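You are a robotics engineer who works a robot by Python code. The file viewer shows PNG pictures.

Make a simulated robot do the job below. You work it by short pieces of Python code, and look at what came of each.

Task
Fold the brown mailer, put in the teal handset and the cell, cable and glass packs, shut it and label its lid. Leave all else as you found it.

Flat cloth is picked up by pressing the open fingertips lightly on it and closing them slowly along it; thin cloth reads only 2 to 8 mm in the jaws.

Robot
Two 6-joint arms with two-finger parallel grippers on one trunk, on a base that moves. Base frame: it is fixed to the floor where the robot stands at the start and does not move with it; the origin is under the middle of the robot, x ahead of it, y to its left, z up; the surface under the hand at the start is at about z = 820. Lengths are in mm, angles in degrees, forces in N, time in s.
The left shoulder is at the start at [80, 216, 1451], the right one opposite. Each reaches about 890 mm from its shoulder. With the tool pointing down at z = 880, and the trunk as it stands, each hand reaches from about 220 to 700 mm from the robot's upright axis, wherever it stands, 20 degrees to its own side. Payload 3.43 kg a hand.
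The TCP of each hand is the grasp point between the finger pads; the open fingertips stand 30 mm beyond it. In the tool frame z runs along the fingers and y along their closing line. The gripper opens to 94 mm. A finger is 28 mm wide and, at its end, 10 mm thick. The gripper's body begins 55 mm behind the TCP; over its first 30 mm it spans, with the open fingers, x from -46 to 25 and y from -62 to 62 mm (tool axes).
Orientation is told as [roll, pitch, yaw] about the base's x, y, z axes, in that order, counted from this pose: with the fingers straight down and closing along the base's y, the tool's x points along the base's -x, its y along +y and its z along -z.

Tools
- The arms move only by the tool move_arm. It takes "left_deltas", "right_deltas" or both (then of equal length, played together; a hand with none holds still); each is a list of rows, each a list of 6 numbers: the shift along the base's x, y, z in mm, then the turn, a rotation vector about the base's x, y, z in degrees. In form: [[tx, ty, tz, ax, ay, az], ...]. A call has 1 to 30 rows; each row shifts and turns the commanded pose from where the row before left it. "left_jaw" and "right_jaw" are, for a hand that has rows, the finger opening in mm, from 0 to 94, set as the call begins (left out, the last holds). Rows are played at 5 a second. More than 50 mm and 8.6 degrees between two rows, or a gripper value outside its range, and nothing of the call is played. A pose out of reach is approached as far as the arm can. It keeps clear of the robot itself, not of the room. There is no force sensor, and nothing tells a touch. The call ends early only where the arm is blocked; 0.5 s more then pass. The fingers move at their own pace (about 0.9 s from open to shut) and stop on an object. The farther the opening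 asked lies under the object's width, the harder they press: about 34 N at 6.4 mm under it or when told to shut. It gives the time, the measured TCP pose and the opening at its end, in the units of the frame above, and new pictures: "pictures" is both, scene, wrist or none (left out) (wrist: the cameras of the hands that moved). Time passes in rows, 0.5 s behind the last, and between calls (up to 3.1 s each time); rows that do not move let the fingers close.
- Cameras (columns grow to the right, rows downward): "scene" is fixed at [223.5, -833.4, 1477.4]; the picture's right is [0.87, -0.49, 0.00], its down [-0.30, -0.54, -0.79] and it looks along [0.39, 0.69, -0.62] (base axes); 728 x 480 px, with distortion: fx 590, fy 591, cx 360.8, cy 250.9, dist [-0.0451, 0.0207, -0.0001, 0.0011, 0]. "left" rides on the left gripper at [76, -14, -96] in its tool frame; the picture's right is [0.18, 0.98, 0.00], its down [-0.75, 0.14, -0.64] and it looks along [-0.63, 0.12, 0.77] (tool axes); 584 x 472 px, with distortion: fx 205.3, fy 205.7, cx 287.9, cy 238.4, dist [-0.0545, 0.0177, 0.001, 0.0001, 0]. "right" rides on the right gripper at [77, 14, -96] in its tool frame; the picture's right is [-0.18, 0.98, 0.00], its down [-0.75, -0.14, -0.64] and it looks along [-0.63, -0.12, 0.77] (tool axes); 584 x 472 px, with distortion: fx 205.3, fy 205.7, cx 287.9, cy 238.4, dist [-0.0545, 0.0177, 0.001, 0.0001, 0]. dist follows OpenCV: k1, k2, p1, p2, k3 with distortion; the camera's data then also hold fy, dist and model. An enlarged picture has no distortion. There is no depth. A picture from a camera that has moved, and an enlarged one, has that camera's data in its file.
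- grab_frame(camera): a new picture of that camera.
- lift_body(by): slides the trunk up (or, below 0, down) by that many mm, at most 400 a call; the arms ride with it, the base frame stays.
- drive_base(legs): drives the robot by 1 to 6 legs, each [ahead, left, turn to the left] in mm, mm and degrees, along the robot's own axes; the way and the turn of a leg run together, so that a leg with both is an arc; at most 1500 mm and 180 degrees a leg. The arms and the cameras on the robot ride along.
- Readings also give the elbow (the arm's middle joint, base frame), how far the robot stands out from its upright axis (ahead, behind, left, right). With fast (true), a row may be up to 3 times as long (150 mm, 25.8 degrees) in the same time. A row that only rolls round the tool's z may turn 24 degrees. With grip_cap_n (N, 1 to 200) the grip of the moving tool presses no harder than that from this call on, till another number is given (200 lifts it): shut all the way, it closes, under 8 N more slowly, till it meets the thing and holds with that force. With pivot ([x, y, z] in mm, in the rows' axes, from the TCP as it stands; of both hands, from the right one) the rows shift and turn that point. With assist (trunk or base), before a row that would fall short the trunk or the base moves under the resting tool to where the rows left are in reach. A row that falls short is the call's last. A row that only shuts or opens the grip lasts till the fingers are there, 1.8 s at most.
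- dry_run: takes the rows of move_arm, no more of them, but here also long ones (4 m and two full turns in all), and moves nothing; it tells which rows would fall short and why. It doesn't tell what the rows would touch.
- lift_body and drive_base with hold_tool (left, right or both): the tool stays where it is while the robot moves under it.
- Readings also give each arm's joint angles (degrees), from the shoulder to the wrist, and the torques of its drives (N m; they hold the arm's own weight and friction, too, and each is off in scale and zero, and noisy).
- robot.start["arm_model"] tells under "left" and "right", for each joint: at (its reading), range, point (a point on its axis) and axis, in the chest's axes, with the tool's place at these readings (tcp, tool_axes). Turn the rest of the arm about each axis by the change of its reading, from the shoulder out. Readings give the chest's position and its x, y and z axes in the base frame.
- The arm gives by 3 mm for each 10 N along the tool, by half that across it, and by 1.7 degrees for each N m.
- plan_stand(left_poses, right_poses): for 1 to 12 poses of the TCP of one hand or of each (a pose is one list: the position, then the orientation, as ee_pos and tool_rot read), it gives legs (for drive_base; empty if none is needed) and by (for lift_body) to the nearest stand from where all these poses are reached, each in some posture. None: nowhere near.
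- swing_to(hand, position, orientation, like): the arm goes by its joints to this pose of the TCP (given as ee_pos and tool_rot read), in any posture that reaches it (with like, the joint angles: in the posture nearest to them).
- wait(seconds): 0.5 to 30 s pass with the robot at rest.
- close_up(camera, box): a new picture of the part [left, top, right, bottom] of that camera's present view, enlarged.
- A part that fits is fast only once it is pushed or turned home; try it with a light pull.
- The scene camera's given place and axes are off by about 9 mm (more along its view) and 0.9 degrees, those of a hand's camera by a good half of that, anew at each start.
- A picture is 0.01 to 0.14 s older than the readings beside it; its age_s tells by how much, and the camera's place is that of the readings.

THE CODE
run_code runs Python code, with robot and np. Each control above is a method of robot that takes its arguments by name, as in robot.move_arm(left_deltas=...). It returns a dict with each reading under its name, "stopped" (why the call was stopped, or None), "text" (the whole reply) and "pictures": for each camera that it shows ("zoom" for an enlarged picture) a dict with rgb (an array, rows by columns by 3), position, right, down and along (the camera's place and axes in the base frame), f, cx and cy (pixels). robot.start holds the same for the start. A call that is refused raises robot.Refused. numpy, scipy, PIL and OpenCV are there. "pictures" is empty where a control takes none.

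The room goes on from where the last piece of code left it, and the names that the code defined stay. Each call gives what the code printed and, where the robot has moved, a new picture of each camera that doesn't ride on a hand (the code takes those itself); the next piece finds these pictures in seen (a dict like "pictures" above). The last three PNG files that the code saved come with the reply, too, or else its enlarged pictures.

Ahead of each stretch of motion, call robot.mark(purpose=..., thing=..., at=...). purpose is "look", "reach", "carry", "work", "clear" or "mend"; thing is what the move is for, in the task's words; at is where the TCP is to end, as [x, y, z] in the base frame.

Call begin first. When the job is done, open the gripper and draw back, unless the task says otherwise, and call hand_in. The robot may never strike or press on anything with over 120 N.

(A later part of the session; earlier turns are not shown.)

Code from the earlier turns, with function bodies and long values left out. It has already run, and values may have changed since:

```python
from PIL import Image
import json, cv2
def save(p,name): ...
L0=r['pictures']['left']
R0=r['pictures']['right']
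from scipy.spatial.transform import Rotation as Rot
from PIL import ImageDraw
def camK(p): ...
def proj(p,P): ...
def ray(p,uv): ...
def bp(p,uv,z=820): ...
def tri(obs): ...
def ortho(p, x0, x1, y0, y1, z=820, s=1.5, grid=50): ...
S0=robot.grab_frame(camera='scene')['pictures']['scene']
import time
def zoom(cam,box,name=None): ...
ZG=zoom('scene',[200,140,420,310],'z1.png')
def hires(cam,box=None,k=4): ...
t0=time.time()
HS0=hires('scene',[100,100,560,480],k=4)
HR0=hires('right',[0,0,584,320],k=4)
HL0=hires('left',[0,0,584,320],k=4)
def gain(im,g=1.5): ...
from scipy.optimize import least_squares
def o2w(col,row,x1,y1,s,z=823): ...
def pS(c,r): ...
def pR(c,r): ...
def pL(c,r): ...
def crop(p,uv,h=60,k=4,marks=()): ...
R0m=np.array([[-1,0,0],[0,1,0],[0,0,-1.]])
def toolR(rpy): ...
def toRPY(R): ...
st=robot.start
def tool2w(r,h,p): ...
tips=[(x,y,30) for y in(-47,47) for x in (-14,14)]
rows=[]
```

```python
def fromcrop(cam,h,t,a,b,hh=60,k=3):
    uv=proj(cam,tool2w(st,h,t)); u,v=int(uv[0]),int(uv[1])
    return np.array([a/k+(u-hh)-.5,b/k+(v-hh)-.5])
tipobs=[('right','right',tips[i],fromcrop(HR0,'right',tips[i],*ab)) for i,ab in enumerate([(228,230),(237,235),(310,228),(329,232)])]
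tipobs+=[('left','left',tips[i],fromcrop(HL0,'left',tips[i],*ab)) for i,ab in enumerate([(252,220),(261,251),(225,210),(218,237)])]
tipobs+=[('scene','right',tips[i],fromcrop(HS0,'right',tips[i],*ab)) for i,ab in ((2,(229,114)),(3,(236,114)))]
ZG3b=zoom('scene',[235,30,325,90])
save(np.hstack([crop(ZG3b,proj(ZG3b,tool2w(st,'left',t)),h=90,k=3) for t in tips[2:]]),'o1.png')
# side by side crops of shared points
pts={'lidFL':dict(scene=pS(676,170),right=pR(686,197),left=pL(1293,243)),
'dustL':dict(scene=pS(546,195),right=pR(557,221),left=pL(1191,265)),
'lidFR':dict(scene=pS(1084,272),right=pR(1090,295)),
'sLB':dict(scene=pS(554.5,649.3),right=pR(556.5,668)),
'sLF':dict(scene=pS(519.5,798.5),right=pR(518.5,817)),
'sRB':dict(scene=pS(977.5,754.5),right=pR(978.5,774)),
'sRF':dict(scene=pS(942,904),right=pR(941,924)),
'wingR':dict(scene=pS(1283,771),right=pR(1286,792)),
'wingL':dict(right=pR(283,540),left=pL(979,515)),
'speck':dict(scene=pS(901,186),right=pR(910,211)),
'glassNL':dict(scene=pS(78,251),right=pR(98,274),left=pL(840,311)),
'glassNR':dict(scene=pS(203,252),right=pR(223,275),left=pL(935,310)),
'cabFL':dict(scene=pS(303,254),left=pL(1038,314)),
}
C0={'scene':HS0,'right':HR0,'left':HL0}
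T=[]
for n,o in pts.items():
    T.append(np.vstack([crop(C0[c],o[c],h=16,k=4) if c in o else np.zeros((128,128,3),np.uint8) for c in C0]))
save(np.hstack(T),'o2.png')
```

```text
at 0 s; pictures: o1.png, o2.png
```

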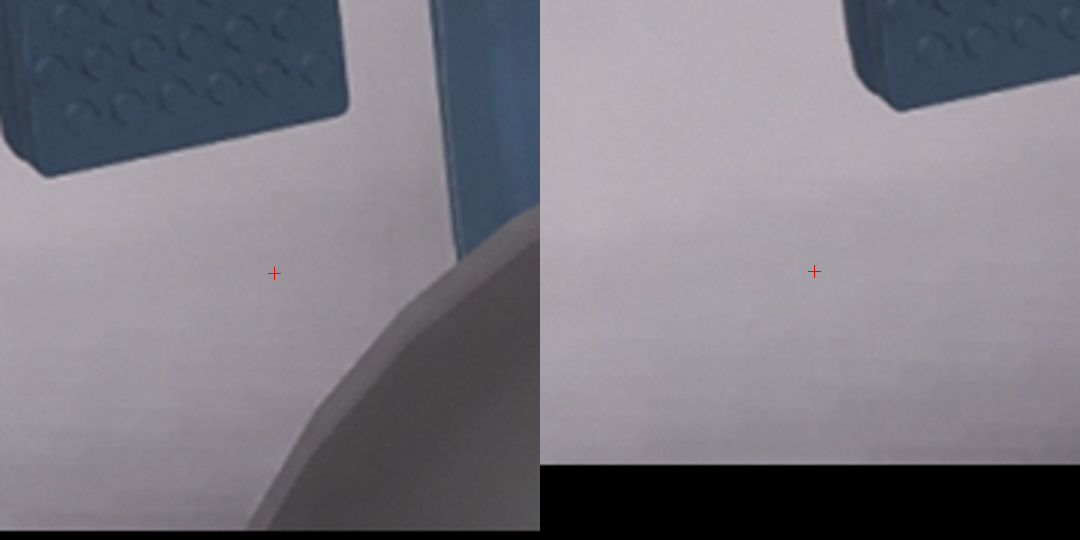

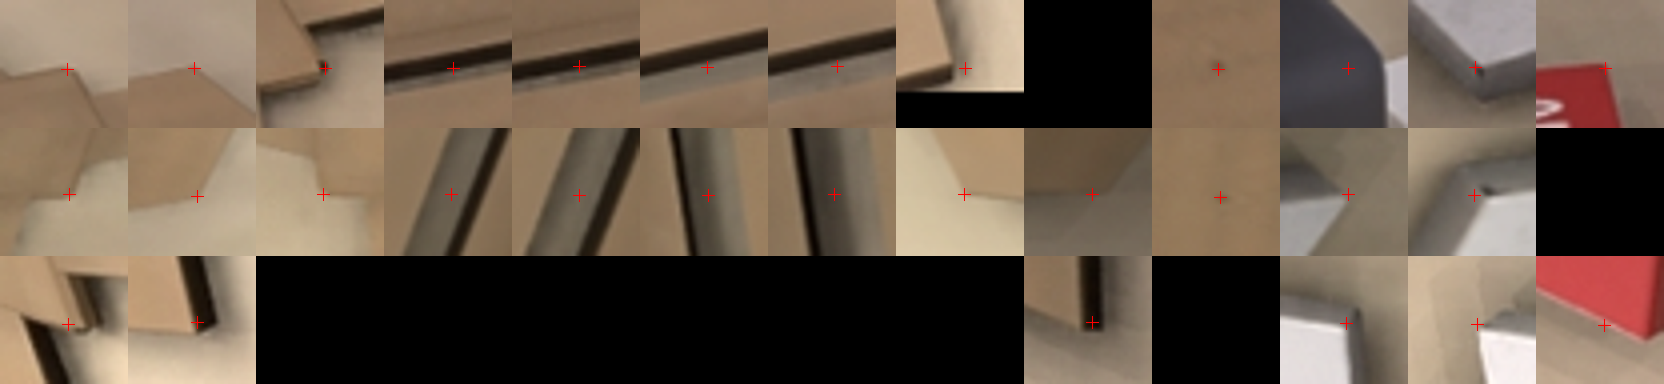

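```python
CAL={c:np.zeros(6) for c in ('scene','left','right')}
def cal(p,cam=None,x=None):
    cam=cam or p['cam']; x=CAL[cam] if x is None else x
    R=np.array([p['right'],p['down'],p['along']],float)
    Rn=Rot.from_rotvec(np.radians(x[3:])).as_matrix()@R
    q=dict(p); q['position']=np.array(p['position'])+x[:3]@R; q['right'],q['down'],q['along']=Rn; q['cam']=cam
    return q
ZG3b['cam']='scene'
tipobs2=[(C0[c],h,t,uv) for c,h,t,uv in tipobs]
tipobs2+=[(ZG3b,'left',tips[2],fromcrop(ZG3b,'left',tips[2],350,113,90,3)),(ZG3b,'left',tips[3],fromcrop(ZG3b,'left',tips[3],899-540,113,90,3))]
pts['wingR']['scene']=pts['wingR']['scene']+np.array([-3.2,-1.5])
pts['lidFL']['left']=pts['lidFL']['left']+np.array([1.5,0.5])
pts['cabFL']['left']=pts['cabFL']['left']+np.array([0,0])
pts['glassNR']['right']=pts['glassNR']['right']+np.array([2,0]);pts['glassNR']['left']=pts['glassNR']['left']+np.array([1,2])
del pts['cabFL']; del pts['glassNL']['scene']
names=list(pts)
def resid(x):
    X={c:x[6*i:6*i+6] for i,c in enumerate(C0)}; z0=x[18]; zg=x[19]; r=[]
    r+=list(X['scene'][:3]/np.array([5,5,8]))+list(X['scene'][3:]/0.6)
    for c in('left','right'): r+=list(X[c][:3]/3)+list(X[c][3:]/0.35)
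    r.append((z0-822)/5)
    for p,h,t,uv in tipobs2:
        r+=list((proj(cal(p,x=X[p['cam']]),tool2w(st,h,np.array(t)*[x[20],1,1]+[0,0,x[21]]))-uv)/2.0)
    r+=[(x[20]-1)/0.02,x[21]/0.7]
    for i,n in enumerate(names):
        P=np.r_[x[22+2*i:24+2*i],zg if n.startswith('glass') else z0]
        for c,uv in pts[n].items(): r+=list((proj(cal(C0[c],x=X[c]),P)-uv)/1.5)
    return np.array(r)
x0=np.r_[np.zeros(18),822,828,1,0,np.concatenate([bp(C0[list(pts[n])[0]],pts[n][list(pts[n])[0]],822)[:2] for n in names])]
sol=least_squares(resid,x0); x=sol.x
cov=np.linalg.inv(sol.jac.T@sol.jac)
np.set_printoptions(precision=2,suppress=True,linewidth=160)
for i,c in enumerate(C0): CAL[c]=x[6*i:6*i+6]; print(c,CAL[c],np.sqrt(np.diag(cov))[6*i:6*i+6])
print('z',x[18:22],np.sqrt(np.diag(cov))[18:22],'cost',sol.cost,len(sol.fun))
PW={n:x[22+2*i:24+2*i] for i,n in enumerate(names)};print(PW)
print(sol.fun)
```

```text
scene [ 1.95  0.58  5.82  0.56  0.57 -0.28] [1.93 2.08 2.99 0.13 0.12 0.1 ]
right [-6.55 -3.78  5.79  0.16 -0.58  0.18] [0.38 0.57 0.64 0.13 0.12 0.08]
left [-3.18 -2.65 -3.26  0.23  0.02  0.06] [0.42 0.72 0.73 0.21 0.13 0.12]
z [820.88 824.18   0.97  -0.39] [1.05 1.13 0.01 0.66] cost 16.86803575121236 99
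{'lidFL': array([ 728.33, -215.76]), 'dustL': array([ 715.07, -152.19]), 'lidFR': array([ 680.09, -415.48]), 'sLB': array([ 493.89, -154.09]), 'sLF': array([ 420.33, -136.13]), 'sRB': array([ 443.28, -362.11]), 'sRF': array([ 369.52, -344.28]), 'wingR': array([ 435.54, -512.17]), 'wingL': array([556.47, -17.75]), 'speck': array([ 721.21, -326.18]), 'glassNL': array([683.83,  71.19]), 'glassNR': array([684.89,  11.68])}
[ 0.39  0.12  0.73  0.93  0.94 -0.46 -1.06 -0.88 -1.09  0.65  0.07  0.17 -2.18 -1.26  1.93  0.47 -1.66  0.51 -0.22  0.95 -0.11  0.26 -0.47 -1.09  0.69 -0.71
 -0.   -0.05 -0.38  0.1  -0.76 -0.24  0.68  0.19  0.2  -0.31 -0.22 -0.19 -0.58 -0.12 -0.02 -0.23 -0.23 -1.54 -0.55 -0.01  0.14  0.01  0.69  0.18 -0.41 -0.6
  0.58 -0.2  -0.28 -0.02  0.79 -0.3  -0.04 -0.24  0.6   0.33  0.    0.07 -0.22  0.19 -0.    0.02 -0.09  0.05 -0.01  0.01 -0.04  0.32  0.01  0.06 -0.18  0.21
 -0.06  0.03 -0.24  0.23 -0.11 -0.27  0.2  -0.06  0.42  0.31  0.32 -0.4  -0.68  0.29  0.27  0.75  0.06  0.82  0.42 -0.35 -0.44]
at 0 s; pictures: none, as the robot has not moved
```

```python
def Rz(a): return Rot.from_euler('z',a,degrees=True).as_matrix()
BOX=dict(c=np.array([431.8,-249.2,821.]),yaw=-13.7)
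def b2w(p,B=None):
    B=B or BOX; return B['c']+np.asarray(p,float)@Rz(B['yaw']).T
def w2b(p,B=None):
    B=B or BOX; return (np.asarray(p,float)-B['c'])@Rz(B['yaw'])
def orthoB(p,u0,u1,v0,v1,w=0,s=2.5,grid=20,g=1.4,B=None):
    us=np.arange(u1,u0,-1/s); vs=np.arange(v1,v0,-1/s)
    U,V=np.meshgrid(us,vs,indexing='ij')
    uv=proj(p,b2w(np.stack([U,V,np.full_like(U,w)],-1),B)).astype(np.float32)
    im=gain(cv2.remap(p['rgb'],uv[...,0],uv[...,1],cv2.INTER_CUBIC),g)
    I=Image.fromarray(im);D=ImageDraw.Draw(I,'RGBA')
    if grid:
        for x in np.arange(np.ceil(u0/grid)*grid,u1,grid):
            D.line([(0,(u1-x)*s),(I.width,(u1-x)*s)],fill=(0,255,255,45));D.text((2,(u1-x)*s),str(int(x)),fill=(255,255,0,255))
        for y in np.arange(np.ceil(v0/grid)*grid,v1,grid):
            D.line([((v1-y)*s,0),((v1-y)*s,I.height)],fill=(0,255,255,45));D.text(((v1-y)*s+2,2),str(int(y)),fill=(255,255,0,255))
    return np.array(I)
save(orthoB(cal(HS0),-160,360,-280,280,s=2.5),'o1.png')
save(orthoB(cal(HR0),-160,360,-280,280,s=2.5),'o2.png')
ZC=zoom('right',[0,60,260,400],'z3.png')
```

```text
at 0 s; pictures: o1.png, o2.png, z3.png
```

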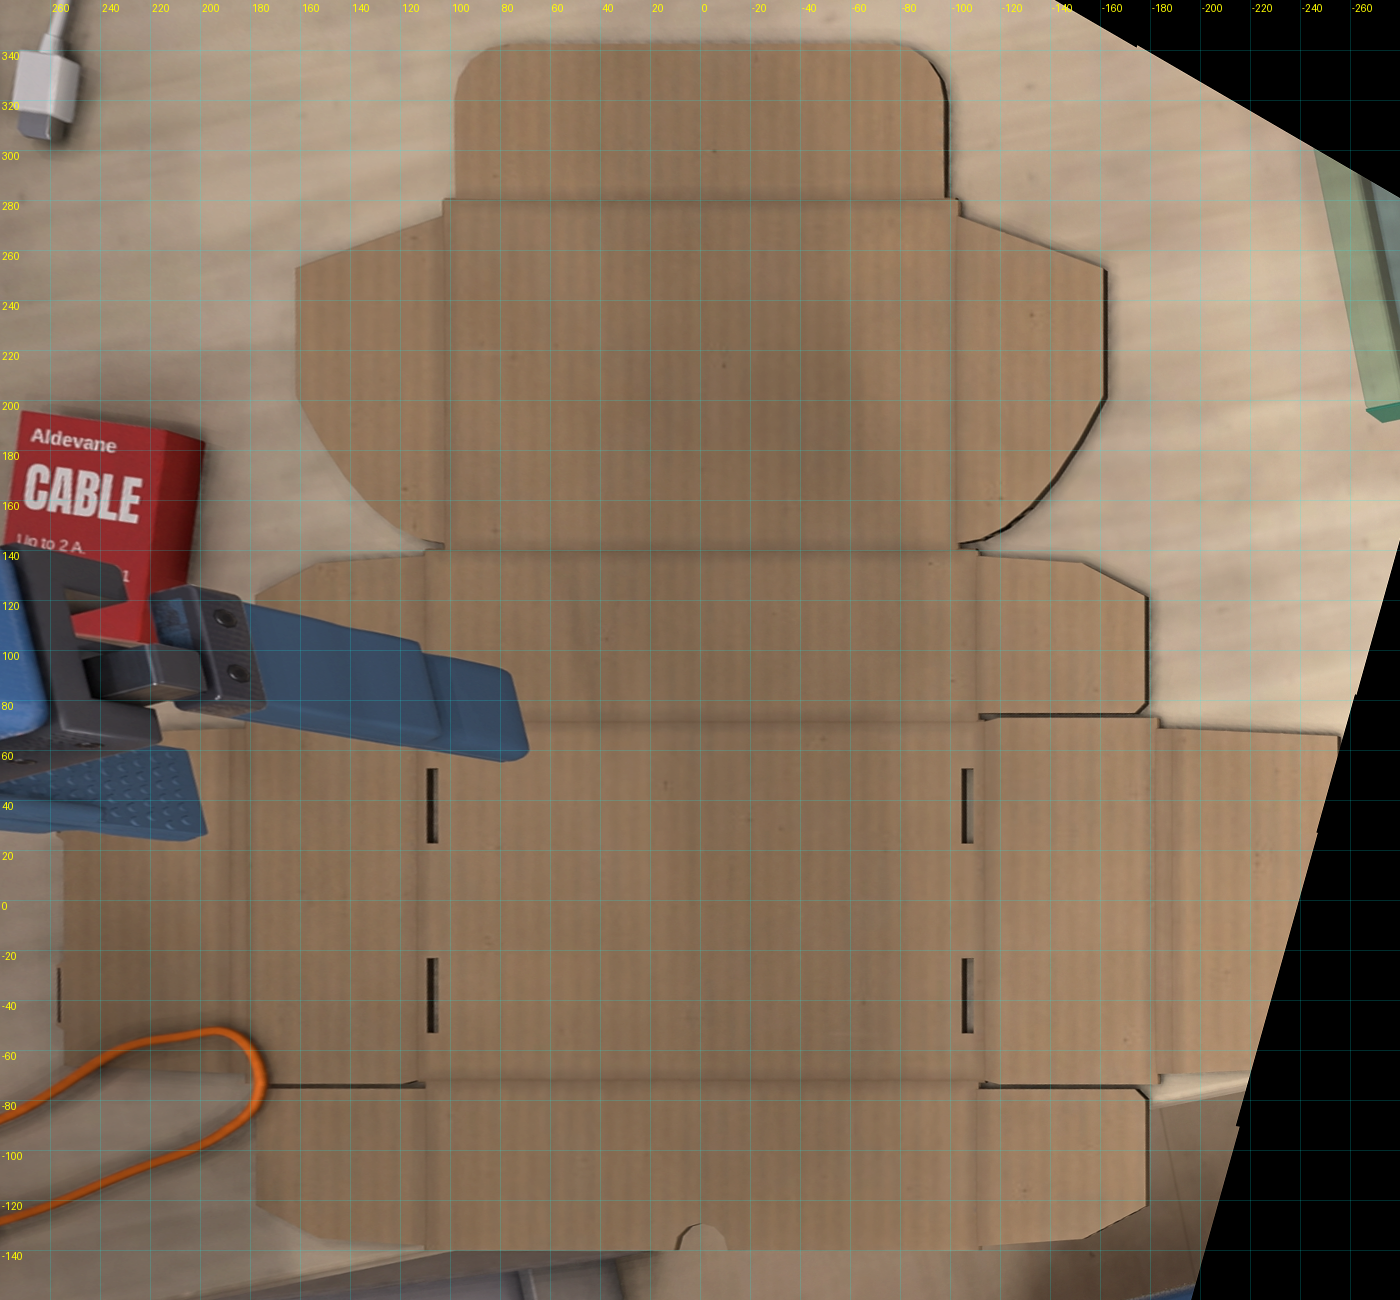

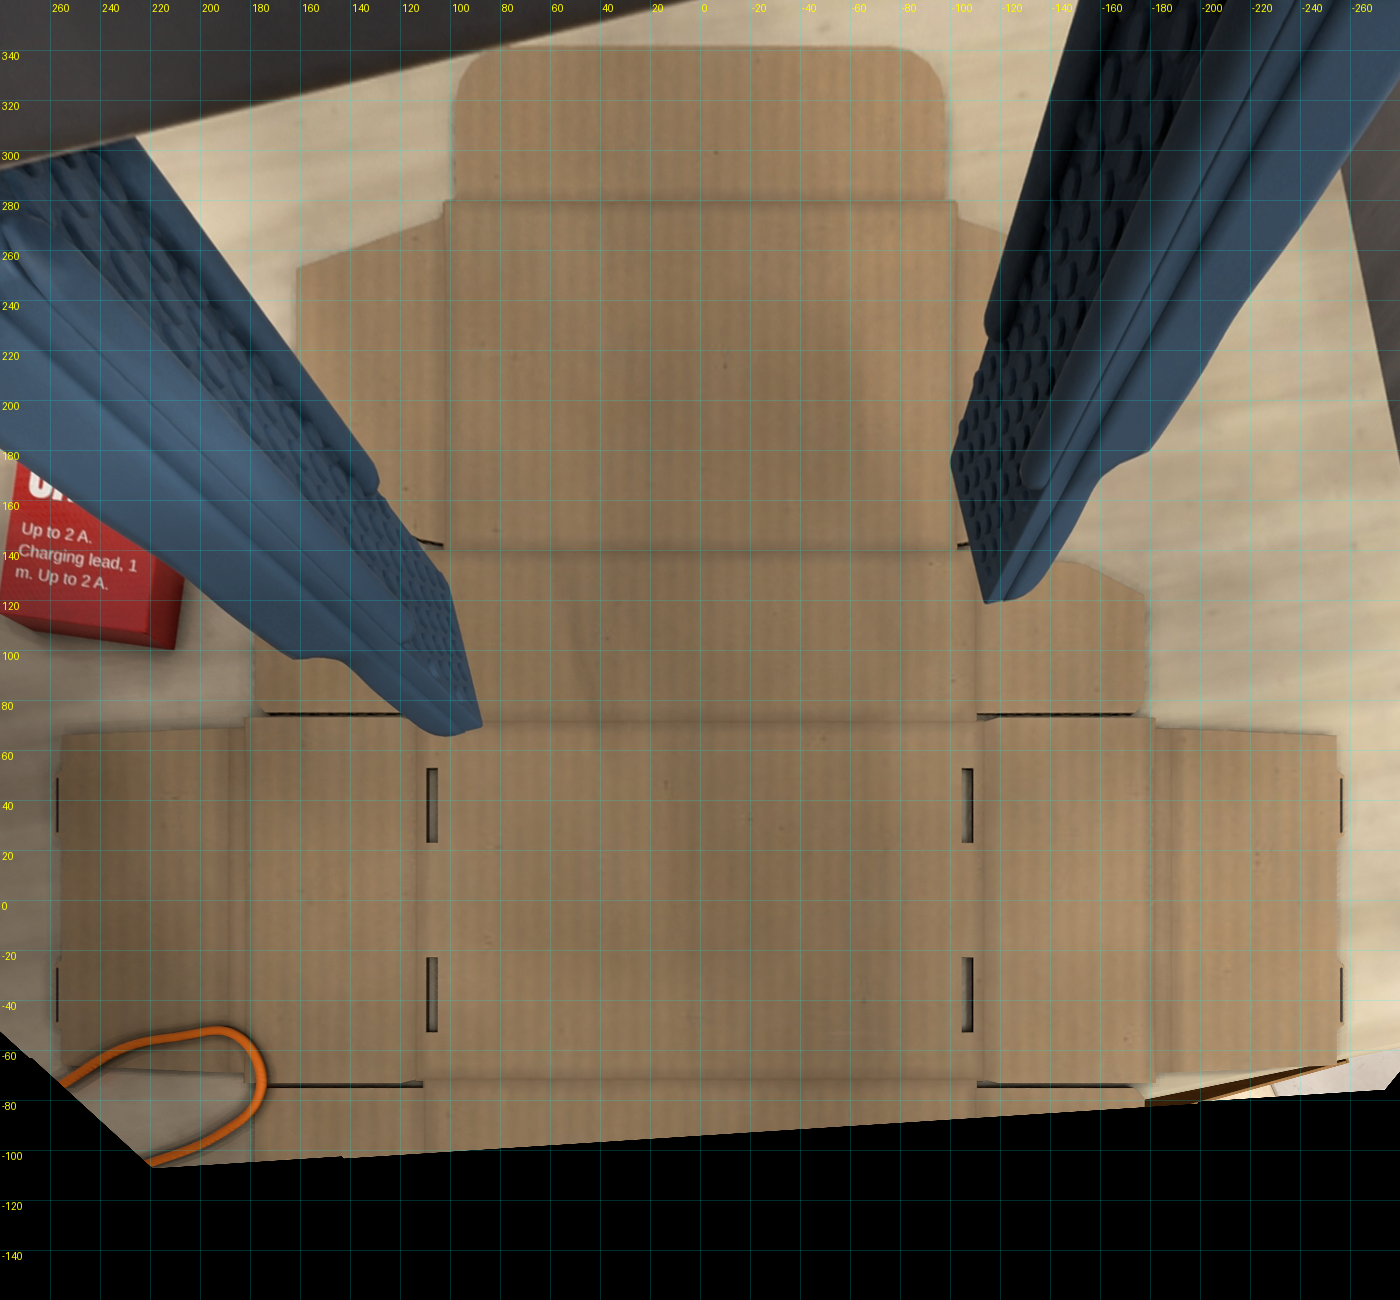

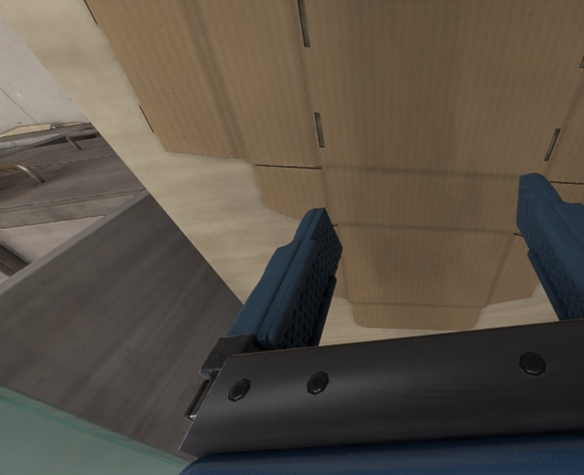

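```python
S0['cam']='scene';R0['cam']='right';L0['cam']='left'
def lineplane(p,a,b):
    c,v=ray(p,[a,b]);n=np.cross(v[0],v[1]);n/=np.linalg.norm(n);return n,n@c
def line2(p,a,b,q,c,d):
    n1,d1=lineplane(p,a,b);n2,d2=lineplane(q,c,d);t=np.cross(n1,n2);t/=np.linalg.norm(t)
    return t,[np.linalg.solve(np.array([n1,n2,[1,0,0]]),[d1,d2,x]) for x in (400,600,800)]
print(line2(cal(S0),(493,463),(728,347),cal(R0),(0,343),(100,399)))
print('table edge',bp(cal(HS0),[pS(40,975),pS(480,1000),pS(1080,1022),pS(1140,1028)],819.5))
print('right table edge',bp(cal(R0),[(50,125),(100,200),(160,275)],819.5))
print('board',bp(cal(S0),[(471,222),(646,378)],819.5))
Z=zoom('scene',[440,330,728,480],'z1.png')
Z=zoom('scene',[0,230,300,480],'z2.png')
Z=zoom('right',[0,0,200,130],'z3.png')
AM=robot.start['arm_model']
def fk(h,q,chest=None,links=False):
    m=AM[h];R=np.eye(3);t=np.zeros(3);P=[]
    for i in range(7):
        ax=np.array(m['axis'][i],float);p=np.array(m['point'][i],float)
        P.append(R@p+t)
        if i==2: continue
        ax/=np.linalg.norm(ax)
        Ri=Rot.from_rotvec(ax*np.radians(q[i]-m['at'][i])).as_matrix()
        t=t+R@(p-Ri@p);R=R@Ri
    tcp=R@np.array(m['tcp'])+t;Rt=R@np.array(m['tool_axes']).T
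    if chest is not None:
        c,A=chest;tcp=c+A@tcp;Rt=A@Rt;P=[c+A@p for p in P]
    return (tcp,Rt,P) if links else (tcp,Rt)
def chest_of(r): return np.array(r['chest position']),np.array(r['chest axes']).T
def chest_at(x,y,hd,z=1451.7): return np.array([x+1,y,z]),Rz(hd)
IDX=[0,1,3,4,5,6]
def ik(h,p,R,chest,q0):
    rg=np.array(AM[h]['range'])[IDX]
    def f(x):
        q=np.zeros(7);q[IDX]=x;a,b=fk(h,q,chest)
        return np.r_[a-p,200*Rot.from_matrix(b@R.T).as_rotvec()]
    s=least_squares(f,np.clip(np.array(q0,float)[IDX],rg[:,0]+1e-3,rg[:,1]-1e-3),bounds=(rg[:,0],rg[:,1]),xtol=1e-6,ftol=1e-6)
    q=np.zeros(7);q[IDX]=s.x;return q,np.linalg.norm(s.fun)
for h in('left','right'): print(fk(h,st[h+'_joint angles'],chest_of(st)))
```

```text
(array([-0.99,  0.1 , -0.1 ]), [array([ 400.  , -613.72,  966.29]), array([ 600.  , -633.86,  986.31]), array([ 800.  , -653.99, 1006.32])])
table edge [[ 332.11  102.91  819.5 ]
 [ 320.9  -114.25  819.5 ]
 [ 311.56 -411.41  819.5 ]
 [ 308.74 -441.18  819.5 ]]
right table edge [[ 379.04 -546.3   819.5 ]
 [ 475.51 -564.17  819.5 ]
 [ 645.98 -572.16  819.5 ]]
board [[ 841.18 -139.29  819.5 ]
 [ 827.07 -559.46  819.5 ]]
(array([ 607.48,  191.89, 1056.8 ]), array([[-1., -0.,  0.],
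       [ 0.,  1.,  0.],
       [-0.,  0., -1.]]))
(array([ 459.1 , -276.39,  992.1 ]), array([[-1.,  0.,  0.],
       [ 0.,  1.,  0.],
       [-0.,  0., -1.]]))
at 0 s; pictures: z1.png, z2.png, z3.png
```

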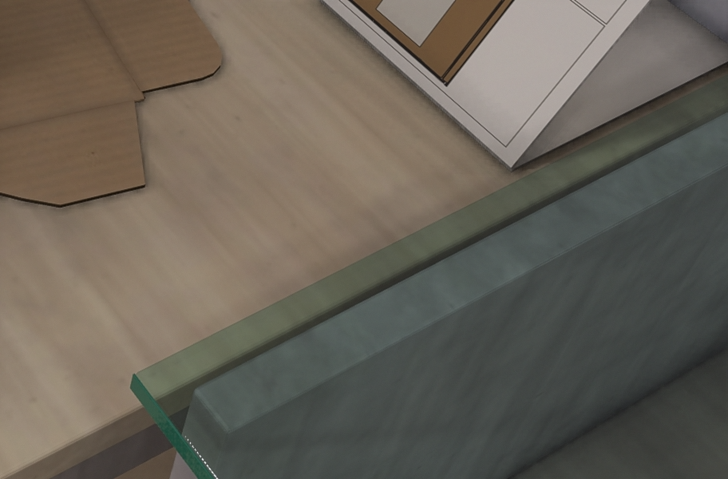

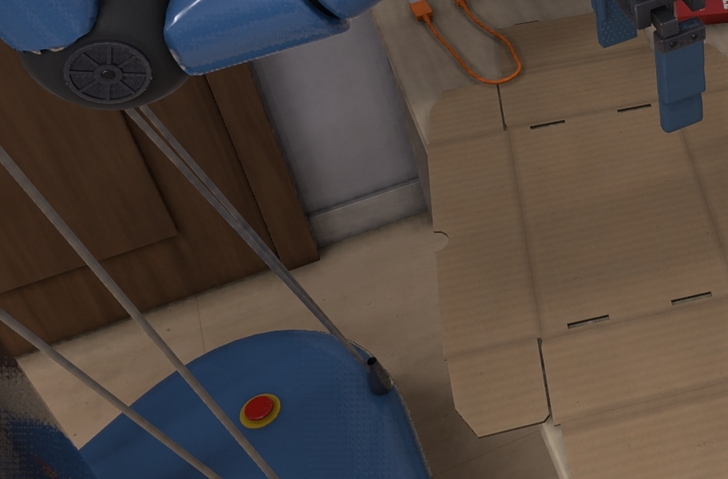

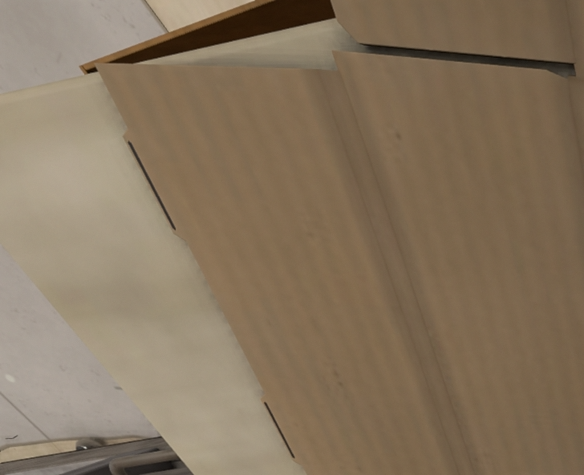

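```python
def mir(poly): return [(u,-v) for u,v in poly][::-1]
PAN={} # name:(parent, hinge point(u,v), outward dir(u,v), polygon)
PAN['base']=(None,None,None,[(-71,-113),(71,-113),(71,113),(-71,113)])
PAN['front']=('base',(-71,0),(-1,0),[(-71,-110.5),(-71,110.5),(-140,110.5),(-140,10),(-130,4),(-130,-4),(-140,-10),(-140,-110.5)])
PAN['back']=('base',(71,0),(1,0),[(71,-110.5),(71,110.5),(139.5,110.5),(139.5,-110.5)])
PAN['lid']=('back',(139.5,0),(1,0),[(139.5,-102.5),(139.5,102.5),(280,102.5),(280,-102.5)])
PAN['tuck']=('lid',(280,0),(1,0),[(280,-99),(280,99),(320,99),(332,96),(340,88),(342.5,77),(342.5,-77),(340,-88),(332,-96),(320,-99)])
ear=[(75,110.5),(75,174),(79,178.5),(122,178.5),(135,153),(138,110.5)]
dust=[(143,102),(144,112),(150,123),(160,134),(180,150),(202,162),(253,162),(274,102)]
outer=[(-73,113),(73,113),(73,182.5),(-73,182.5)]
rim=[(-69,182.5),(69,182.5),(69,188.5),(-69,188.5)]
inner=[(-69,188.5),(69,188.5),(66,255),(51,255),(49,257.5),(27,257.5),(25,255),(-25,255),(-27,257.5),(-49,257.5),(-51,255),(-66,255)]
for S,sg in(('L',1),('R',-1)):
    m=(lambda p:p) if sg>0 else mir
    PAN['earB'+S]=('back',(0,sg*110.5),(0,sg),m(ear))
    PAN['earF'+S]=('front',(0,sg*110.5),(0,sg),m([(-u,v) for u,v in ear]))
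    PAN['dust'+S]=('lid',(0,sg*102),(0,sg),m(dust))
    PAN['out'+S]=('base',(0,sg*113),(0,sg),m(outer))
    PAN['rim'+S]=('out'+S,(0,sg*182.5),(0,sg),m(rim))
    PAN['in'+S]=('rim'+S,(0,sg*188.5),(0,sg),m(inner))
ANG={k:0. for k in PAN if k!='base'}
ZH=-0.75
def panT(n,A):
    if n=='base': return np.eye(3),np.zeros(3)
    par,hp,od,_=PAN[n];R,t=panT(par,A)
    ax=np.cross([od[0],od[1],0],[0,0,1]);Ri=Rot.from_rotvec(ax*np.radians(A.get(n,0))).as_matrix();p=np.array([hp[0],hp[1],ZH])
    return R@Ri,t+R@(p-Ri@p)
def panP(n,uv,A=None,B=None,w=ZH,world=True):
    A=ANG if A is None else A;R,t=panT(n,A);uv=np.asarray(uv,float)
    P=np.concatenate([uv,np.full(uv.shape[:-1]+(1,),w)],-1)@R.T+t
    return b2w(P,B) if world else P
def gboxes(h,w):
    s=1 if h=='right' else -1;b=[]
    for g in(1,-1):
        f=lambda a,c:sorted([g*(w/2+a),g*(w/2+c)])
        b+=[('tip',[-14,14],f(0,10),[6,30]),('fin',[-14,14],f(0,15),[-42,6]),('knu',[-16,16],f(-1,17),[-56,-42])]
    b+=[('rail',[-25,25],[-56,56],[-76,-55]),('hous',[-27,27],[-54,54],[-108,-76]),('bk',[-46,-25],[-30,30],[-110,-58]),
        ('fl',[-38,38],[-38,38],[-165,-108]),('ball',[-42,42],[-42,42],[-250,-165]),('cam',[64,104],[s*14-18,s*14+18],[-128,-88]),('stalk',[36,70],[s*10-8,s*10+8],[-130,-108])]
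    return b
import itertools
def draw(p,A=None,B=None,hands=(),g=1.4,scale=1,box=True,pts3=(),only=None):
    I=Image.fromarray(gain(p['rgb'],g))
    if scale!=1: I=I.resize((int(I.width*scale),int(I.height*scale)),Image.BICUBIC)
    D=ImageDraw.Draw(I)
    def ln(a,b,col):
        uv=proj(p,np.linspace(a,b,8))
        if (np.abs(uv)<5000).all(): D.line([tuple((q+.5)*scale-.5) for q in uv],fill=col)
    if box:
        for n in (only or PAN):
            P=panP(n,PAN[n][3],A,B)
            for i in range(len(P)): ln(P[i],P[(i+1)%len(P)],(0,255,0))
    for h,pos,R,w in hands:
        for nm,xs,ys,zs in gboxes(h,w):
            C=np.array(list(itertools.product(xs,ys,zs)))@R.T+pos
            for i in range(8):
                for k in(1,2,4):
                    if not i&k: ln(C[i],C[i|k],(255,255,0))
    for q in pts3:
        u,v=(proj(p,q)+.5)*scale-.5;D.line([(u-5,v),(u+5,v)],fill=(255,0,0));D.line([(u,v-5),(u,v+5)],fill=(255,0,0))
    return np.array(I)
def hand(r,h): return (h,np.array(r[h+'_ee_pos']),toolR(r[h+'_tool_rot']),r[h+'_gripper_width'])
def Z(cam,box): 
    p=zoom(cam,box);p['cam']=cam;return p
zz=Z('scene',[170,60,440,320])
save(draw(cal(zz),hands=[hand(st,'right')],scale=2),'o1.png')
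save(draw(cal(S0),hands=[hand(st,'left')],scale=2),'o2.png')
```

```text
at 0 s; pictures: o1.png, o2.png
```

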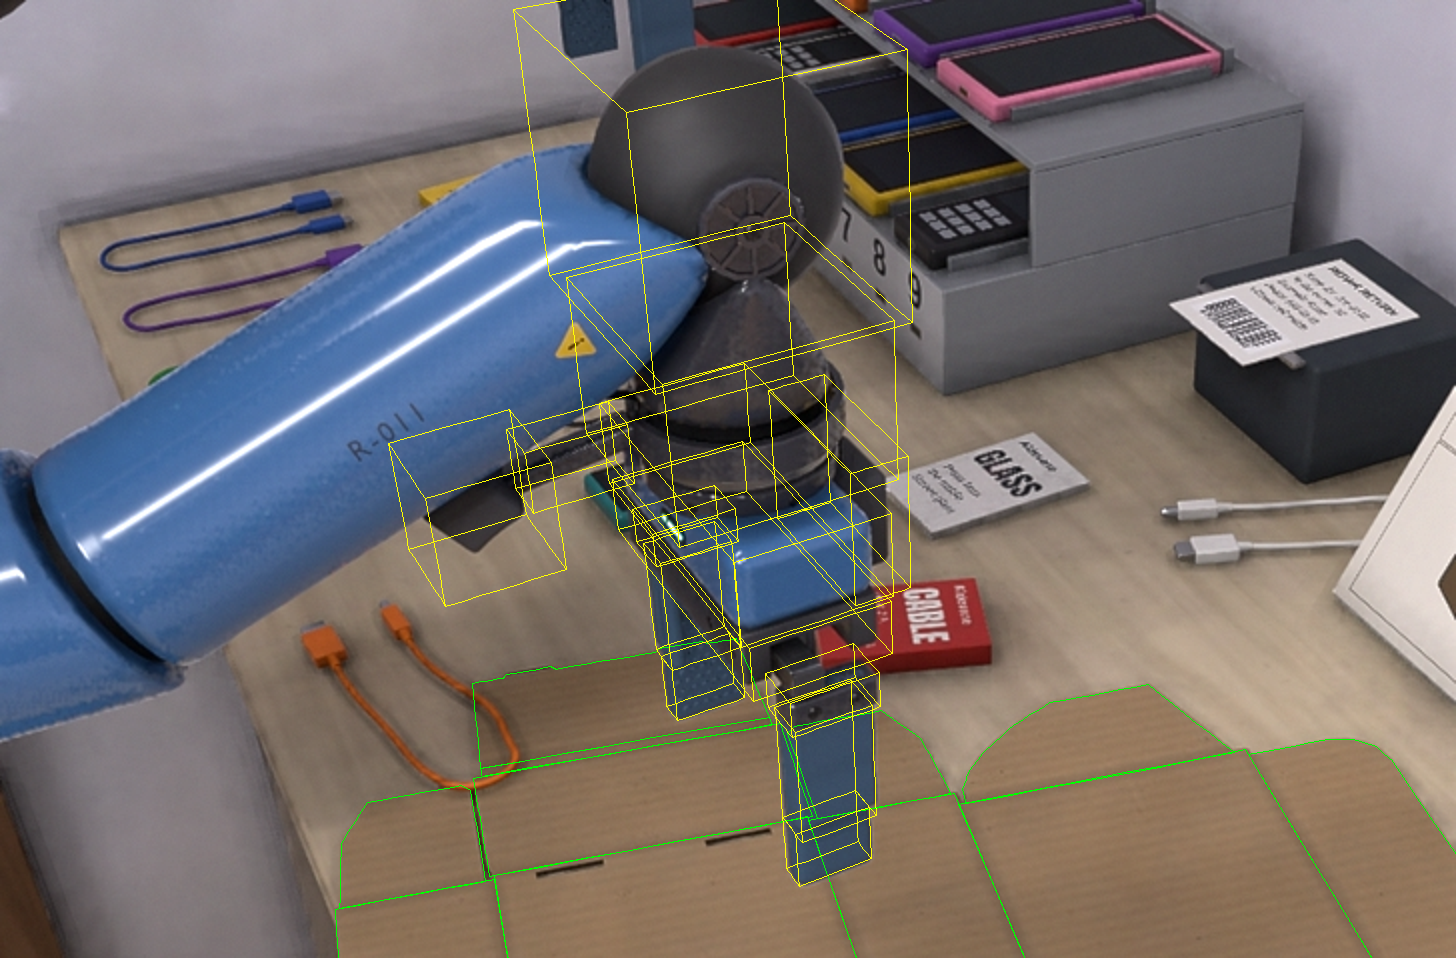

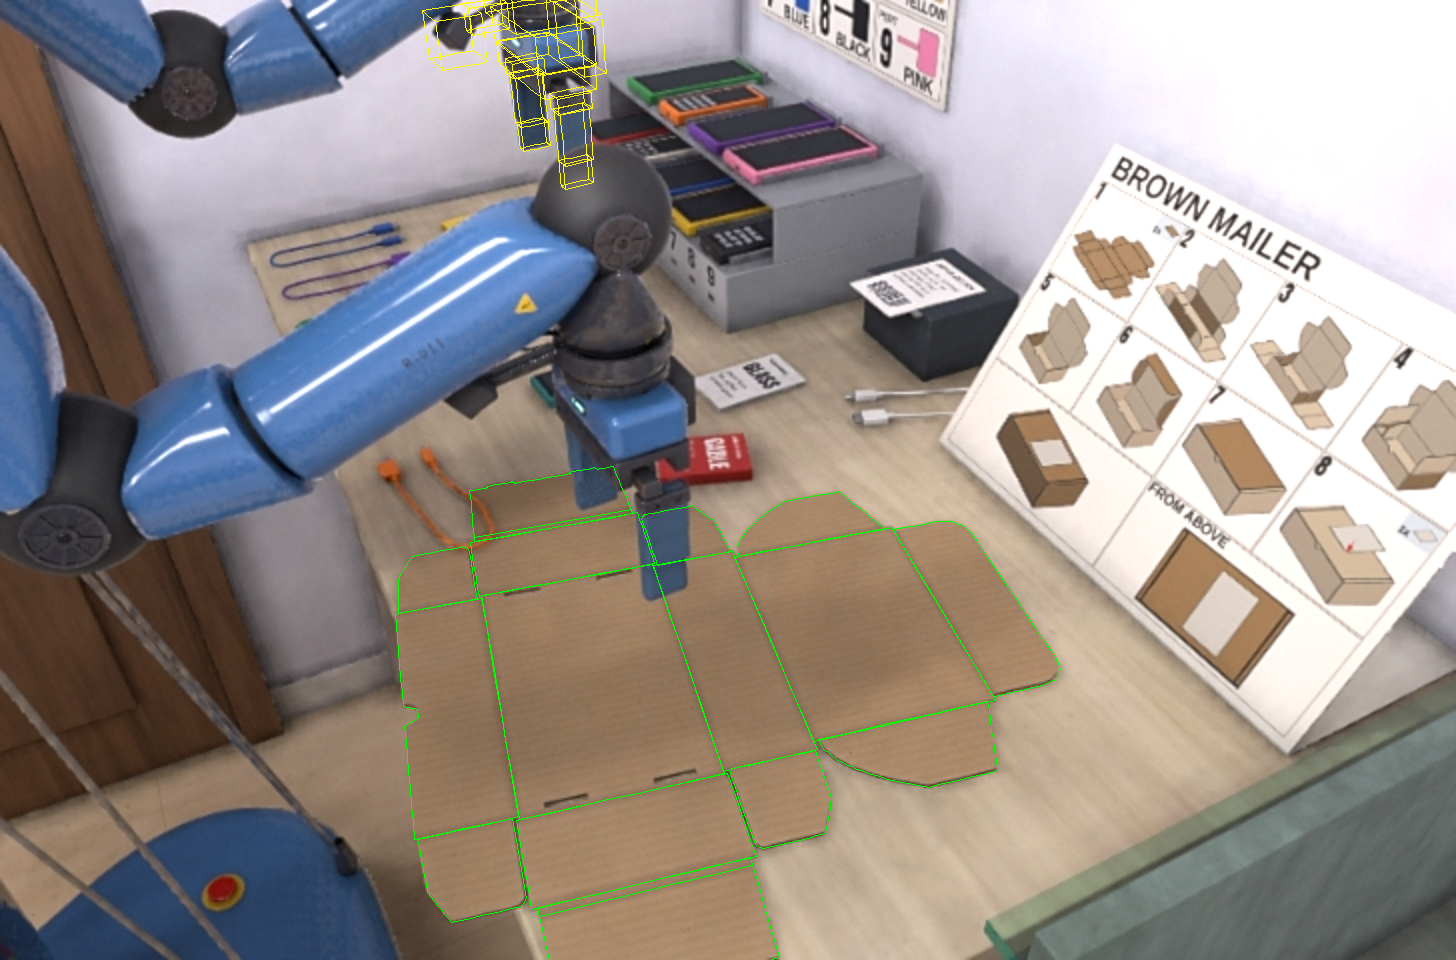

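```python
save(ortho(cal(HR0),-400,1200,-2200,-300,z=0,s=0.4,grid=200),'o1.png')
print('base outline',bp(cal(S0),[(200,478),(188,445),(172,422),(140,407),(110,404),(60,422),(20,470)],250))
print('base outline',bp(cal(S0),[(200,478),(188,445),(172,422),(140,407),(110,404),(60,422),(20,470)],150))
def unit(v): v=np.asarray(v,float);return v/np.linalg.norm(v)
def RB(z,x,B=None):
    """tool rotation (world) from finger direction z and camera side x, both in the blank's axes"""
    z=unit(z);x=np.asarray(x,float);x=unit(x-z*(x@z));y=np.cross(z,x)
    return Rz((B or BOX)['yaw'])@np.c_[x,y,z]
def rot(ax,a): return Rot.from_rotvec(unit(ax)*np.radians(a)).as_matrix()
def RBt(side,tu=0,tv=0,yaw=0,B=None):
    """camera side (unit in u,v); hand's top leans toward +u by tu, toward +v by tv"""
    x=rot([0,0,1],yaw)@np.array([side[0],side[1],0.]);z=np.array([0,0,-1.]);R=np.c_[x,np.cross(z,x),z]
    return Rz((B or BOX)['yaw'])@rot([1,0,0],-tv)@rot([0,1,0],tu)@R
def tcp_for(pt_world,R,pt_tool): return np.asarray(pt_world,float)-R@np.asarray(pt_tool,float)
cands={
 'A push start':('left',b2w([-140,27,-8]),RBt((0,1),tu=-20,tv=10),(0,0,30)),
 'A push end':('left',b2w([-30,27,40]),RBt((0,1),tu=-20,tv=10),(0,0,30)),
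 'hold R':('right',b2w([30,-30,0]),RBt((0,-1),tv=-25),(0,0,30)),
 'hold R back':('right',b2w([0,-30,0]),RBt((-1,0),tu=-25),(0,0,30)),
 'dustL edge':('left',b2w([228,115,0]),RBt((-1,0),tv=3),(0,0,30)),
 'tuck edge R':('right',b2w([320,-50,0]),RBt((0,-1),tu=2),(0,0,30)),
 'wingR edge':('right',b2w([0,-208,0]),RBt((-1,0),tv=-3),(0,0,30)),
 'wingR top':('right',b2w([0,-70,135]),RBt((-1,0),tv=-20),(0,0,30)),
 'wingL top':('left',b2w([0,-20,135]),RBt((-1,0),tv=20),(0,0,30)),
 'lid high L':('left',b2w([100,180,200]),RBt((-1,0),tv=45),(0,0,30)),
}
for stand in [(0,0,0,1400),(0,-200,0,1451),(0,-200,0,1400),(0,-200,0,1350),(0,-200,0,1300)]:
    print(stand)
    for n,(h,p,R,pt) in cands.items():
        q,e=ik(h,tcp_for(p,R,pt),R,chest_at(*stand),[0,25,0,85,0,-100,0]); print('   %-14s'%n,np.round(q),round(e,1))
```

```text
base outline [[ 243.65  -24.96  250.  ]
 [ 244.35   72.16  250.  ]
 [ 228.16  154.87  250.  ]
 [ 168.63  238.76  250.  ]
 [ 103.    285.44  250.  ]
 [ -18.14  290.25  250.  ]
 [-118.99  196.04  250.  ]]
base outline [[ 244.99   40.9   150.  ]
 [ 245.74  145.95  150.  ]
 [ 228.23  235.44  150.  ]
 [ 163.83  326.17  150.  ]
 [  92.84  376.67  150.  ]
 [ -38.2   381.88  150.  ]
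 [-147.3   279.97  150.  ]]
(0, 0, 0, 1400)
   A push start   [-66.   4.   0.  91. -10. -75. -35.] 0.0
   A push end     [-55.  16.   0.  83.  -6. -78. -46.] 0.0
   hold R         [  25.    5.    0.   90.   25. -100.  -99.] 0.0
   hold R back    [  9. -17.   0. 112.  -2. -70.   5.] 0.0
   dustL edge     [-33.  56.   0.  12.   3. -53.  19.] 88.4
   tuck edge R    [ 14.  56.   0.  12.  -0. -60. -90.] 57.0
   wingR edge     [  40.    5.    0.   94.    3. -100.  -25.] 0.0
   wingR top      [  30.    1.    0.  118.   23. -115.   -4.] 31.1
   wingL top      [-48.  34.   0.  73.  16. -95.  38.] 0.0
   lid high L     [ -16.   35.    0.   73.   46. -101.   14.] 0.0
(0, -200, 0, 1451)
   A push start   [-44. -22.   0. 106.  -2. -62. -57.] 0.0
   A push end     [-34.  -7.   0. 102.   2. -73. -68.] 0.0
   hold R         [ -5.  -0.   0.  87.  24. -79. -74.] 0.0
   hold R back    [-33.  -9.   0.  96. -19. -70.  51.] 0.0
   dustL edge     [-18.  51.   0.  12.   3. -55.   3.] 48.8
   tuck edge R    [ -4.  51.   0.  12.   1. -55. -73.] 65.2
   wingR edge     [  9.  -8.   0.  99.   3. -91.   5.] 0.0
   wingR top      [  -4.   -4.    0.  117.   20. -106.   24.] 0.0
   wingL top      [ -29.   11.    0.   98.   20. -103.   21.] 0.0
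   lid high L     [   5.   30.    0.   72.   46. -112.   -5.] 0.0
(0, -200, 0, 1400)
   A push start   [-44. -23.   0. 116.  -2. -71. -57.] 0.0
   A push end     [-34.  -6.   0. 111.   2. -82. -68.] 0.0
   hold R         [ -5.  -1.   0.  97.  24. -88. -70.] 0.0
   hold R back    [-33. -10.   0. 106. -18. -79.  47.] 0.0
   dustL edge     [-18.  55.   0.  12.   3. -62.   3.] 28.1
   tuck edge R    [ -4.  55.   0.  12.   1. -62. -73.] 44.9
   wingR edge     [   9.   -8.    0.  109.    3. -100.    5.] 0.0
   wingR top      [  -4.   -1.    0.  124.   21. -115.   28.] 0.0
   wingL top      [ -29.   14.    0.  105.   21. -112.   25.] 0.0
   lid high L     [   5.   31.    0.   79.   49. -115.    2.] 9.9
(0, -200, 0, 1350)
   A push start   [-44. -23.   0. 124.  -2. -80. -58.] 0.0
   A push end     [-34.  -5.   0. 118.   2. -91. -67.] 0.0
   hold R         [ -5.  -0.   0. 105.  24. -96. -66.] 0.0
   hold R back    [-33.  -9.   0. 114. -18. -88.  45.] 0.0
   dustL edge     [-18.  59.   0.  13.   3. -69.   3.] 10.9
   tuck edge R    [ -3.  59.   0.  12.   1. -68. -73.] 27.9
   wingR edge     [   9.   -7.    0.  117.    3. -109.    6.] 0.0
   wingR top      [  -4.   -2.    0.  131.   23. -115.   30.] 25.0
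   wingL top      [ -29.   15.    0.  111.   22. -115.   28.] 14.7
   lid high L     [   6.   31.    0.   86.   53. -115.    8.] 28.8
(0, -200, 0, 1300)
   A push start   [-44. -21.   0. 133.  -2. -89. -58.] 0.0
   A push end     [ -34.   -2.    0.  125.    2. -101.  -67.] 0.0
   hold R         [  -5.    1.    0.  113.   24. -104.  -63.] 0.0
   hold R back    [-33.  -7.   0. 122. -18. -96.  42.] 0.0
   dustL edge     [-18.  57.   0.  26.   3. -83.   4.] 0.0
   tuck edge R    [ -3.  64.   0.  12.   1. -75. -73.] 13.8
   wingR edge     [   9.   -7.    0.  124.    3. -115.    6.] 9.6
   wingR top      [  -3.   -1.    0.  137.   25. -115.   33.] 50.0
   wingL top      [ -29.   16.    0.  116.   25. -115.   30.] 39.4
   lid high L     [   6.   33.    0.   91.   58. -115.   15.] 44.7
at 0 s; pictures: o1.png
```

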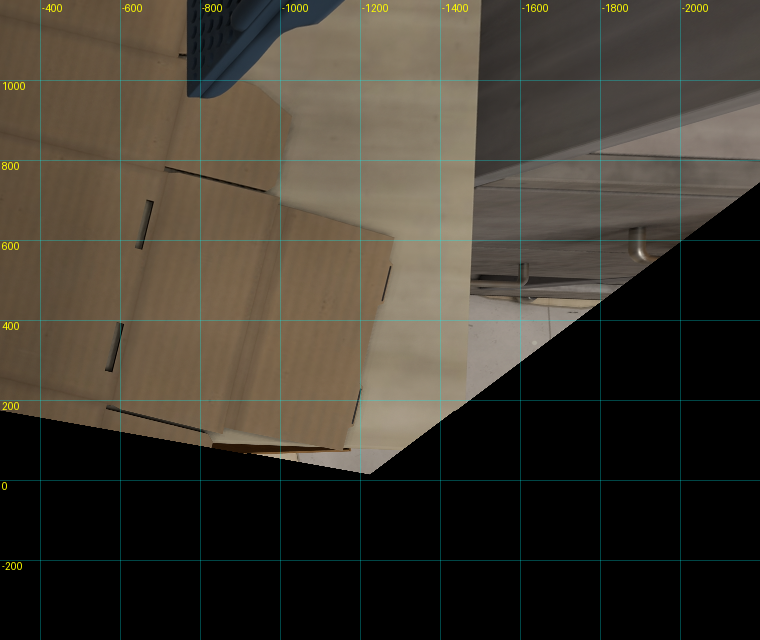

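```python
cands.update({'cell':('left',np.array([610,505,825.]),toolR([0,0,90]),(0,0,30)),'glass':('left',np.array([735,42,821.]),toolR([0,0,0]),(0,0,30)),
 'A push start R':('right',b2w([-140,-40,-8]),RBt((0,-1),tu=-20,tv=-10),(0,0,30)),
 'hold L':('left',b2w([30,25,0]),RBt((0,1),tv=25),(0,0,30))})
for stand in [(0,0,-28,1451),(0,0,-28,1380),(0,0,-28,1330),(0,0,-35,1400)]:
    print(stand)
    for n,(h,p,R,pt) in cands.items():
        q,e=ik(h,tcp_for(p,R,pt),R,chest_at(*stand),[0,25,0,85,0,-100,0]); print('   %-14s'%n,np.round(q),round(e,1))
print(robot.dry_run(right_deltas=[[0,0,-50,0,0,0]])['text'])
```

```text
(0, 0, -28, 1451)
   A push start   [-50.  -9.   0.  96. -15. -69. -21.] 0.0
   A push end     [-34.  -0.   0.  95.  -9. -74. -39.] 0.0
   hold R         [ -9.  24.   0.  54.  25. -81. -99.] 0.0
   hold R back    [-24.   1.   0.  85.  -4. -62.  11.] 0.0
   dustL edge     [ -5.  50.   0.  13.   3. -56.  18.] 33.1
   tuck edge R    [-17.  54.   0.  13.   0. -45. -87.] 151.5
   wingR edge     [  2.  20.   0.  64.   3. -85. -16.] 0.0
   wingR top      [  -7.   17.    0.   90.   21. -109.   -1.] 0.0
   wingL top      [-23.  14.   0.  94.  16. -96.  41.] 0.0
   lid high L     [  16.   16.    0.   94.   47. -105.   13.] 0.0
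   cell           [ 67.  49.   0.  13.  -0. -62.  51.] 0.2
   glass          [ 17.  49.   0.  13.  -0. -60.  11.] 9.5
   A push start R [-17. -18.   0. 103.   9. -65. -88.] 0.0
   hold L         [-14.  13.   0.  70.  23. -72. -66.] 0.0
(0, 0, -28, 1380)
   A push start   [-50. -10.   0. 109. -14. -82. -24.] 0.0
   A push end     [-34.   1.   0. 107.  -8. -87. -41.] 0.0
   hold R         [ -9.  21.   0.  71.  25. -94. -93.] 0.0
   hold R back    [-24.   0.   0.  99.  -4. -75.  10.] 0.0
   dustL edge     [ -5.  56.   0.  13.   3. -67.  18.] 4.9
   tuck edge R    [-17.  59.   0.  12.   0. -52. -87.] 124.1
   wingR edge     [  2.  19.   0.  79.   3. -99. -16.] 0.0
   wingR top      [  -6.   19.    0.  100.   23. -115.    3.] 17.9
   wingL top      [ -23.   18.    0.  103.   16. -107.   45.] 0.0
   lid high L     [  16.   20.    0.  102.   50. -113.   22.] 0.0
   cell           [ 67.  37.   0.  51.  -0. -87.  51.] 0.0
   glass          [ 17.  40.   0.  44.  -0. -84.  11.] 0.0
   A push start R [-17. -20.   0. 117.   9. -77. -86.] 0.0
   hold L         [-14.  12.   0.  85.  22. -85. -61.] 0.0
(0, 0, -28, 1330)
   A push start   [-50.  -9.   0. 117. -14. -91. -26.] 0.0
   A push end     [-34.   3.   0. 114.  -8. -96. -42.] 0.0
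   hold R         [  -9.   21.    0.   80.   26. -103.  -89.] 0.0
   hold R back    [-24.   1.   0. 107.  -4. -84.   9.] 0.0
   dustL edge     [ -5.  48.   0.  37.   3. -84.  19.] 0.0
   tuck edge R    [-17.  63.   0.  12.   0. -58. -87.] 108.3
   wingR edge     [   2.   20.    0.   87.    3. -107.  -15.] 0.0
   wingR top      [  -6.   19.    0.  106.   26. -115.    7.] 43.5
   wingL top      [ -23.   22.    0.  107.   17. -115.   47.] 0.4
   lid high L     [  17.   22.    0.  107.   53. -115.   29.] 11.1
   cell           [ 67.  36.   0.  61.  -0. -97.  51.] 0.0
   glass          [ 17.  38.   0.  56.  -0. -94.  11.] 0.0
   A push start R [-17. -19.   0. 125.   9. -86. -85.] 0.0
   hold L         [-14.  12.   0.  93.  22. -93. -58.] 0.0
(0, 0, -35, 1400)
   A push start   [-46. -14.   0. 109. -15. -78. -20.] 0.0
   A push end     [-28.  -4.   0. 109.  -9. -84. -40.] 0.0
   hold R         [-17.  27.   0.  58.  25. -88. -96.] 0.0
   hold R back    [-30.   5.   0.  90.  -4. -70.   9.] 0.0
   dustL edge     [  3.  46.   0.  29.   3. -74.  18.] 0.0
   tuck edge R    [-24.  58.   0.  12.   0. -48. -87.] 151.9
   wingR edge     [ -6.  24.   0.  68.   3. -92. -15.] 0.0
   wingR top      [ -14.   24.    0.   90.   22. -115.    2.] 0.0
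   wingL top      [ -16.   13.    0.  106.   16. -106.   44.] 0.0
   lid high L     [  26.   16.    0.  104.   50. -114.   19.] 0.0
   cell           [ 77.  38.   0.  45.  -0. -83.  48.] 0.0
   glass          [ 26.  35.   0.  48.  -0. -84.   9.] 0.0
   A push start R [-24. -15.   0. 110.   9. -74. -87.] 0.0
   hold L         [ -7.   7.   0.  87.  22. -83. -63.] 0.0
every row is in reach
at 0 s; pictures: scene
```

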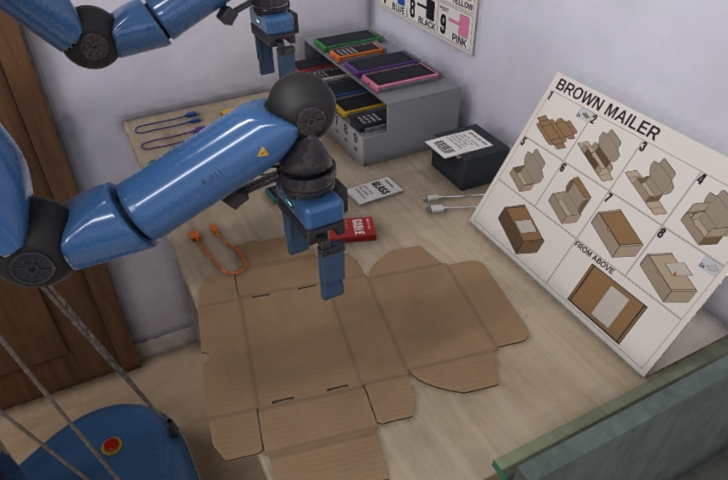

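```python
LOG=[]
def grab(cam):
    p=robot.grab_frame(camera=cam)['pictures'][cam];p['cam']=cam;return p
def show(r):
    print('t',r['t'],'stopped',r['stopped'])
    for h in('left','right'):
        p=np.array(r[h+'_ee_pos']);R=toolR(r[h+'_tool_rot'])
        e=''
        if 'CMD' in globals(): e='err %s rot %.1f'%(np.round(p-CMD[h][0],1),np.degrees(Rot.from_matrix(R@CMD[h][1].T).magnitude()))
        print(' ',h,p,r[h+'_tool_rot'],'w',r[h+'_gripper_width'],'B',np.round(w2b(p),1),e,'\n     q',r[h+'_joint angles'],'tq',r[h+'_joint torques'])
    print('  chest',r['chest position'],r['robot x, y, heading'])
robot.mark(purpose='reach',thing='brown mailer',at=[226,-484,941])
r=robot.drive_base(legs=[[0,0,-34]]); show(r)
r=robot.lift_body(by=-50); show(r); CUR=r
CMD={h:(np.array(r[h+'_ee_pos']),toolR(r[h+'_tool_rot'])) for h in('left','right')}
L1=grab('left');R1=grab('right');S1=grab('scene')
save(draw(cal(L1),scale=2,g=1.1),'o1.png');save(draw(cal(R1),scale=2,g=1.1),'o2.png')
```

```text
t 1.9 stopped None
  left [ 609.2 -182.9 1055.3] [0.1, 0.1, -34.3] w 93.9 B [156.7 106.4 234.3]  
     q [-2.5, 31.9, 0.0, 82.6, -0.1, -114.6, 2.5] tq [1.07, 15.2, 1.26, 5.46, -0.34, 0.16, 0.12]
  right [ 222.3 -486.5  991.2] [0.1, 0.0, -34.3] w 93.9 B [-147.3 -280.2  170.2]  
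     q [9.0, 6.7, 0.0, 108.3, 0.1, -115.0, -9.0] tq [-0.92, 11.51, -0.17, 6.27, 0.15, 0.09, 0.14]
  chest [-1.4, -1.1, 1450.8] [-1.5, -1.2, -34.4]
t 3.1 stopped None
  left [ 610.2 -182.7 1006.7] [0.0, 0.0, -34.3] w 93.9 B [157.6 106.9 185.7]  
     q [-2.5, 32.0, 0.0, 82.6, 0.0, -114.6, 2.5] tq [0.43, 15.62, 1.3, 4.91, -0.3, 0.24, 0.13]
  right [ 222.5 -485.2  941.8] [0.0, 0.0, -34.3] w 93.9 B [-147.5 -278.9  120.8]  
     q [8.9, 6.8, 0.0, 108.3, 0.0, -115.1, -9.0] tq [-0.25, 10.96, -0.38, 5.99, 0.16, 0.16, 0.12]
  chest [-0.0, 0.3, 1400.3] [-1.5, -1.2, -34.4]
at 3 s; pictures: scene, o1.png, o2.png
```

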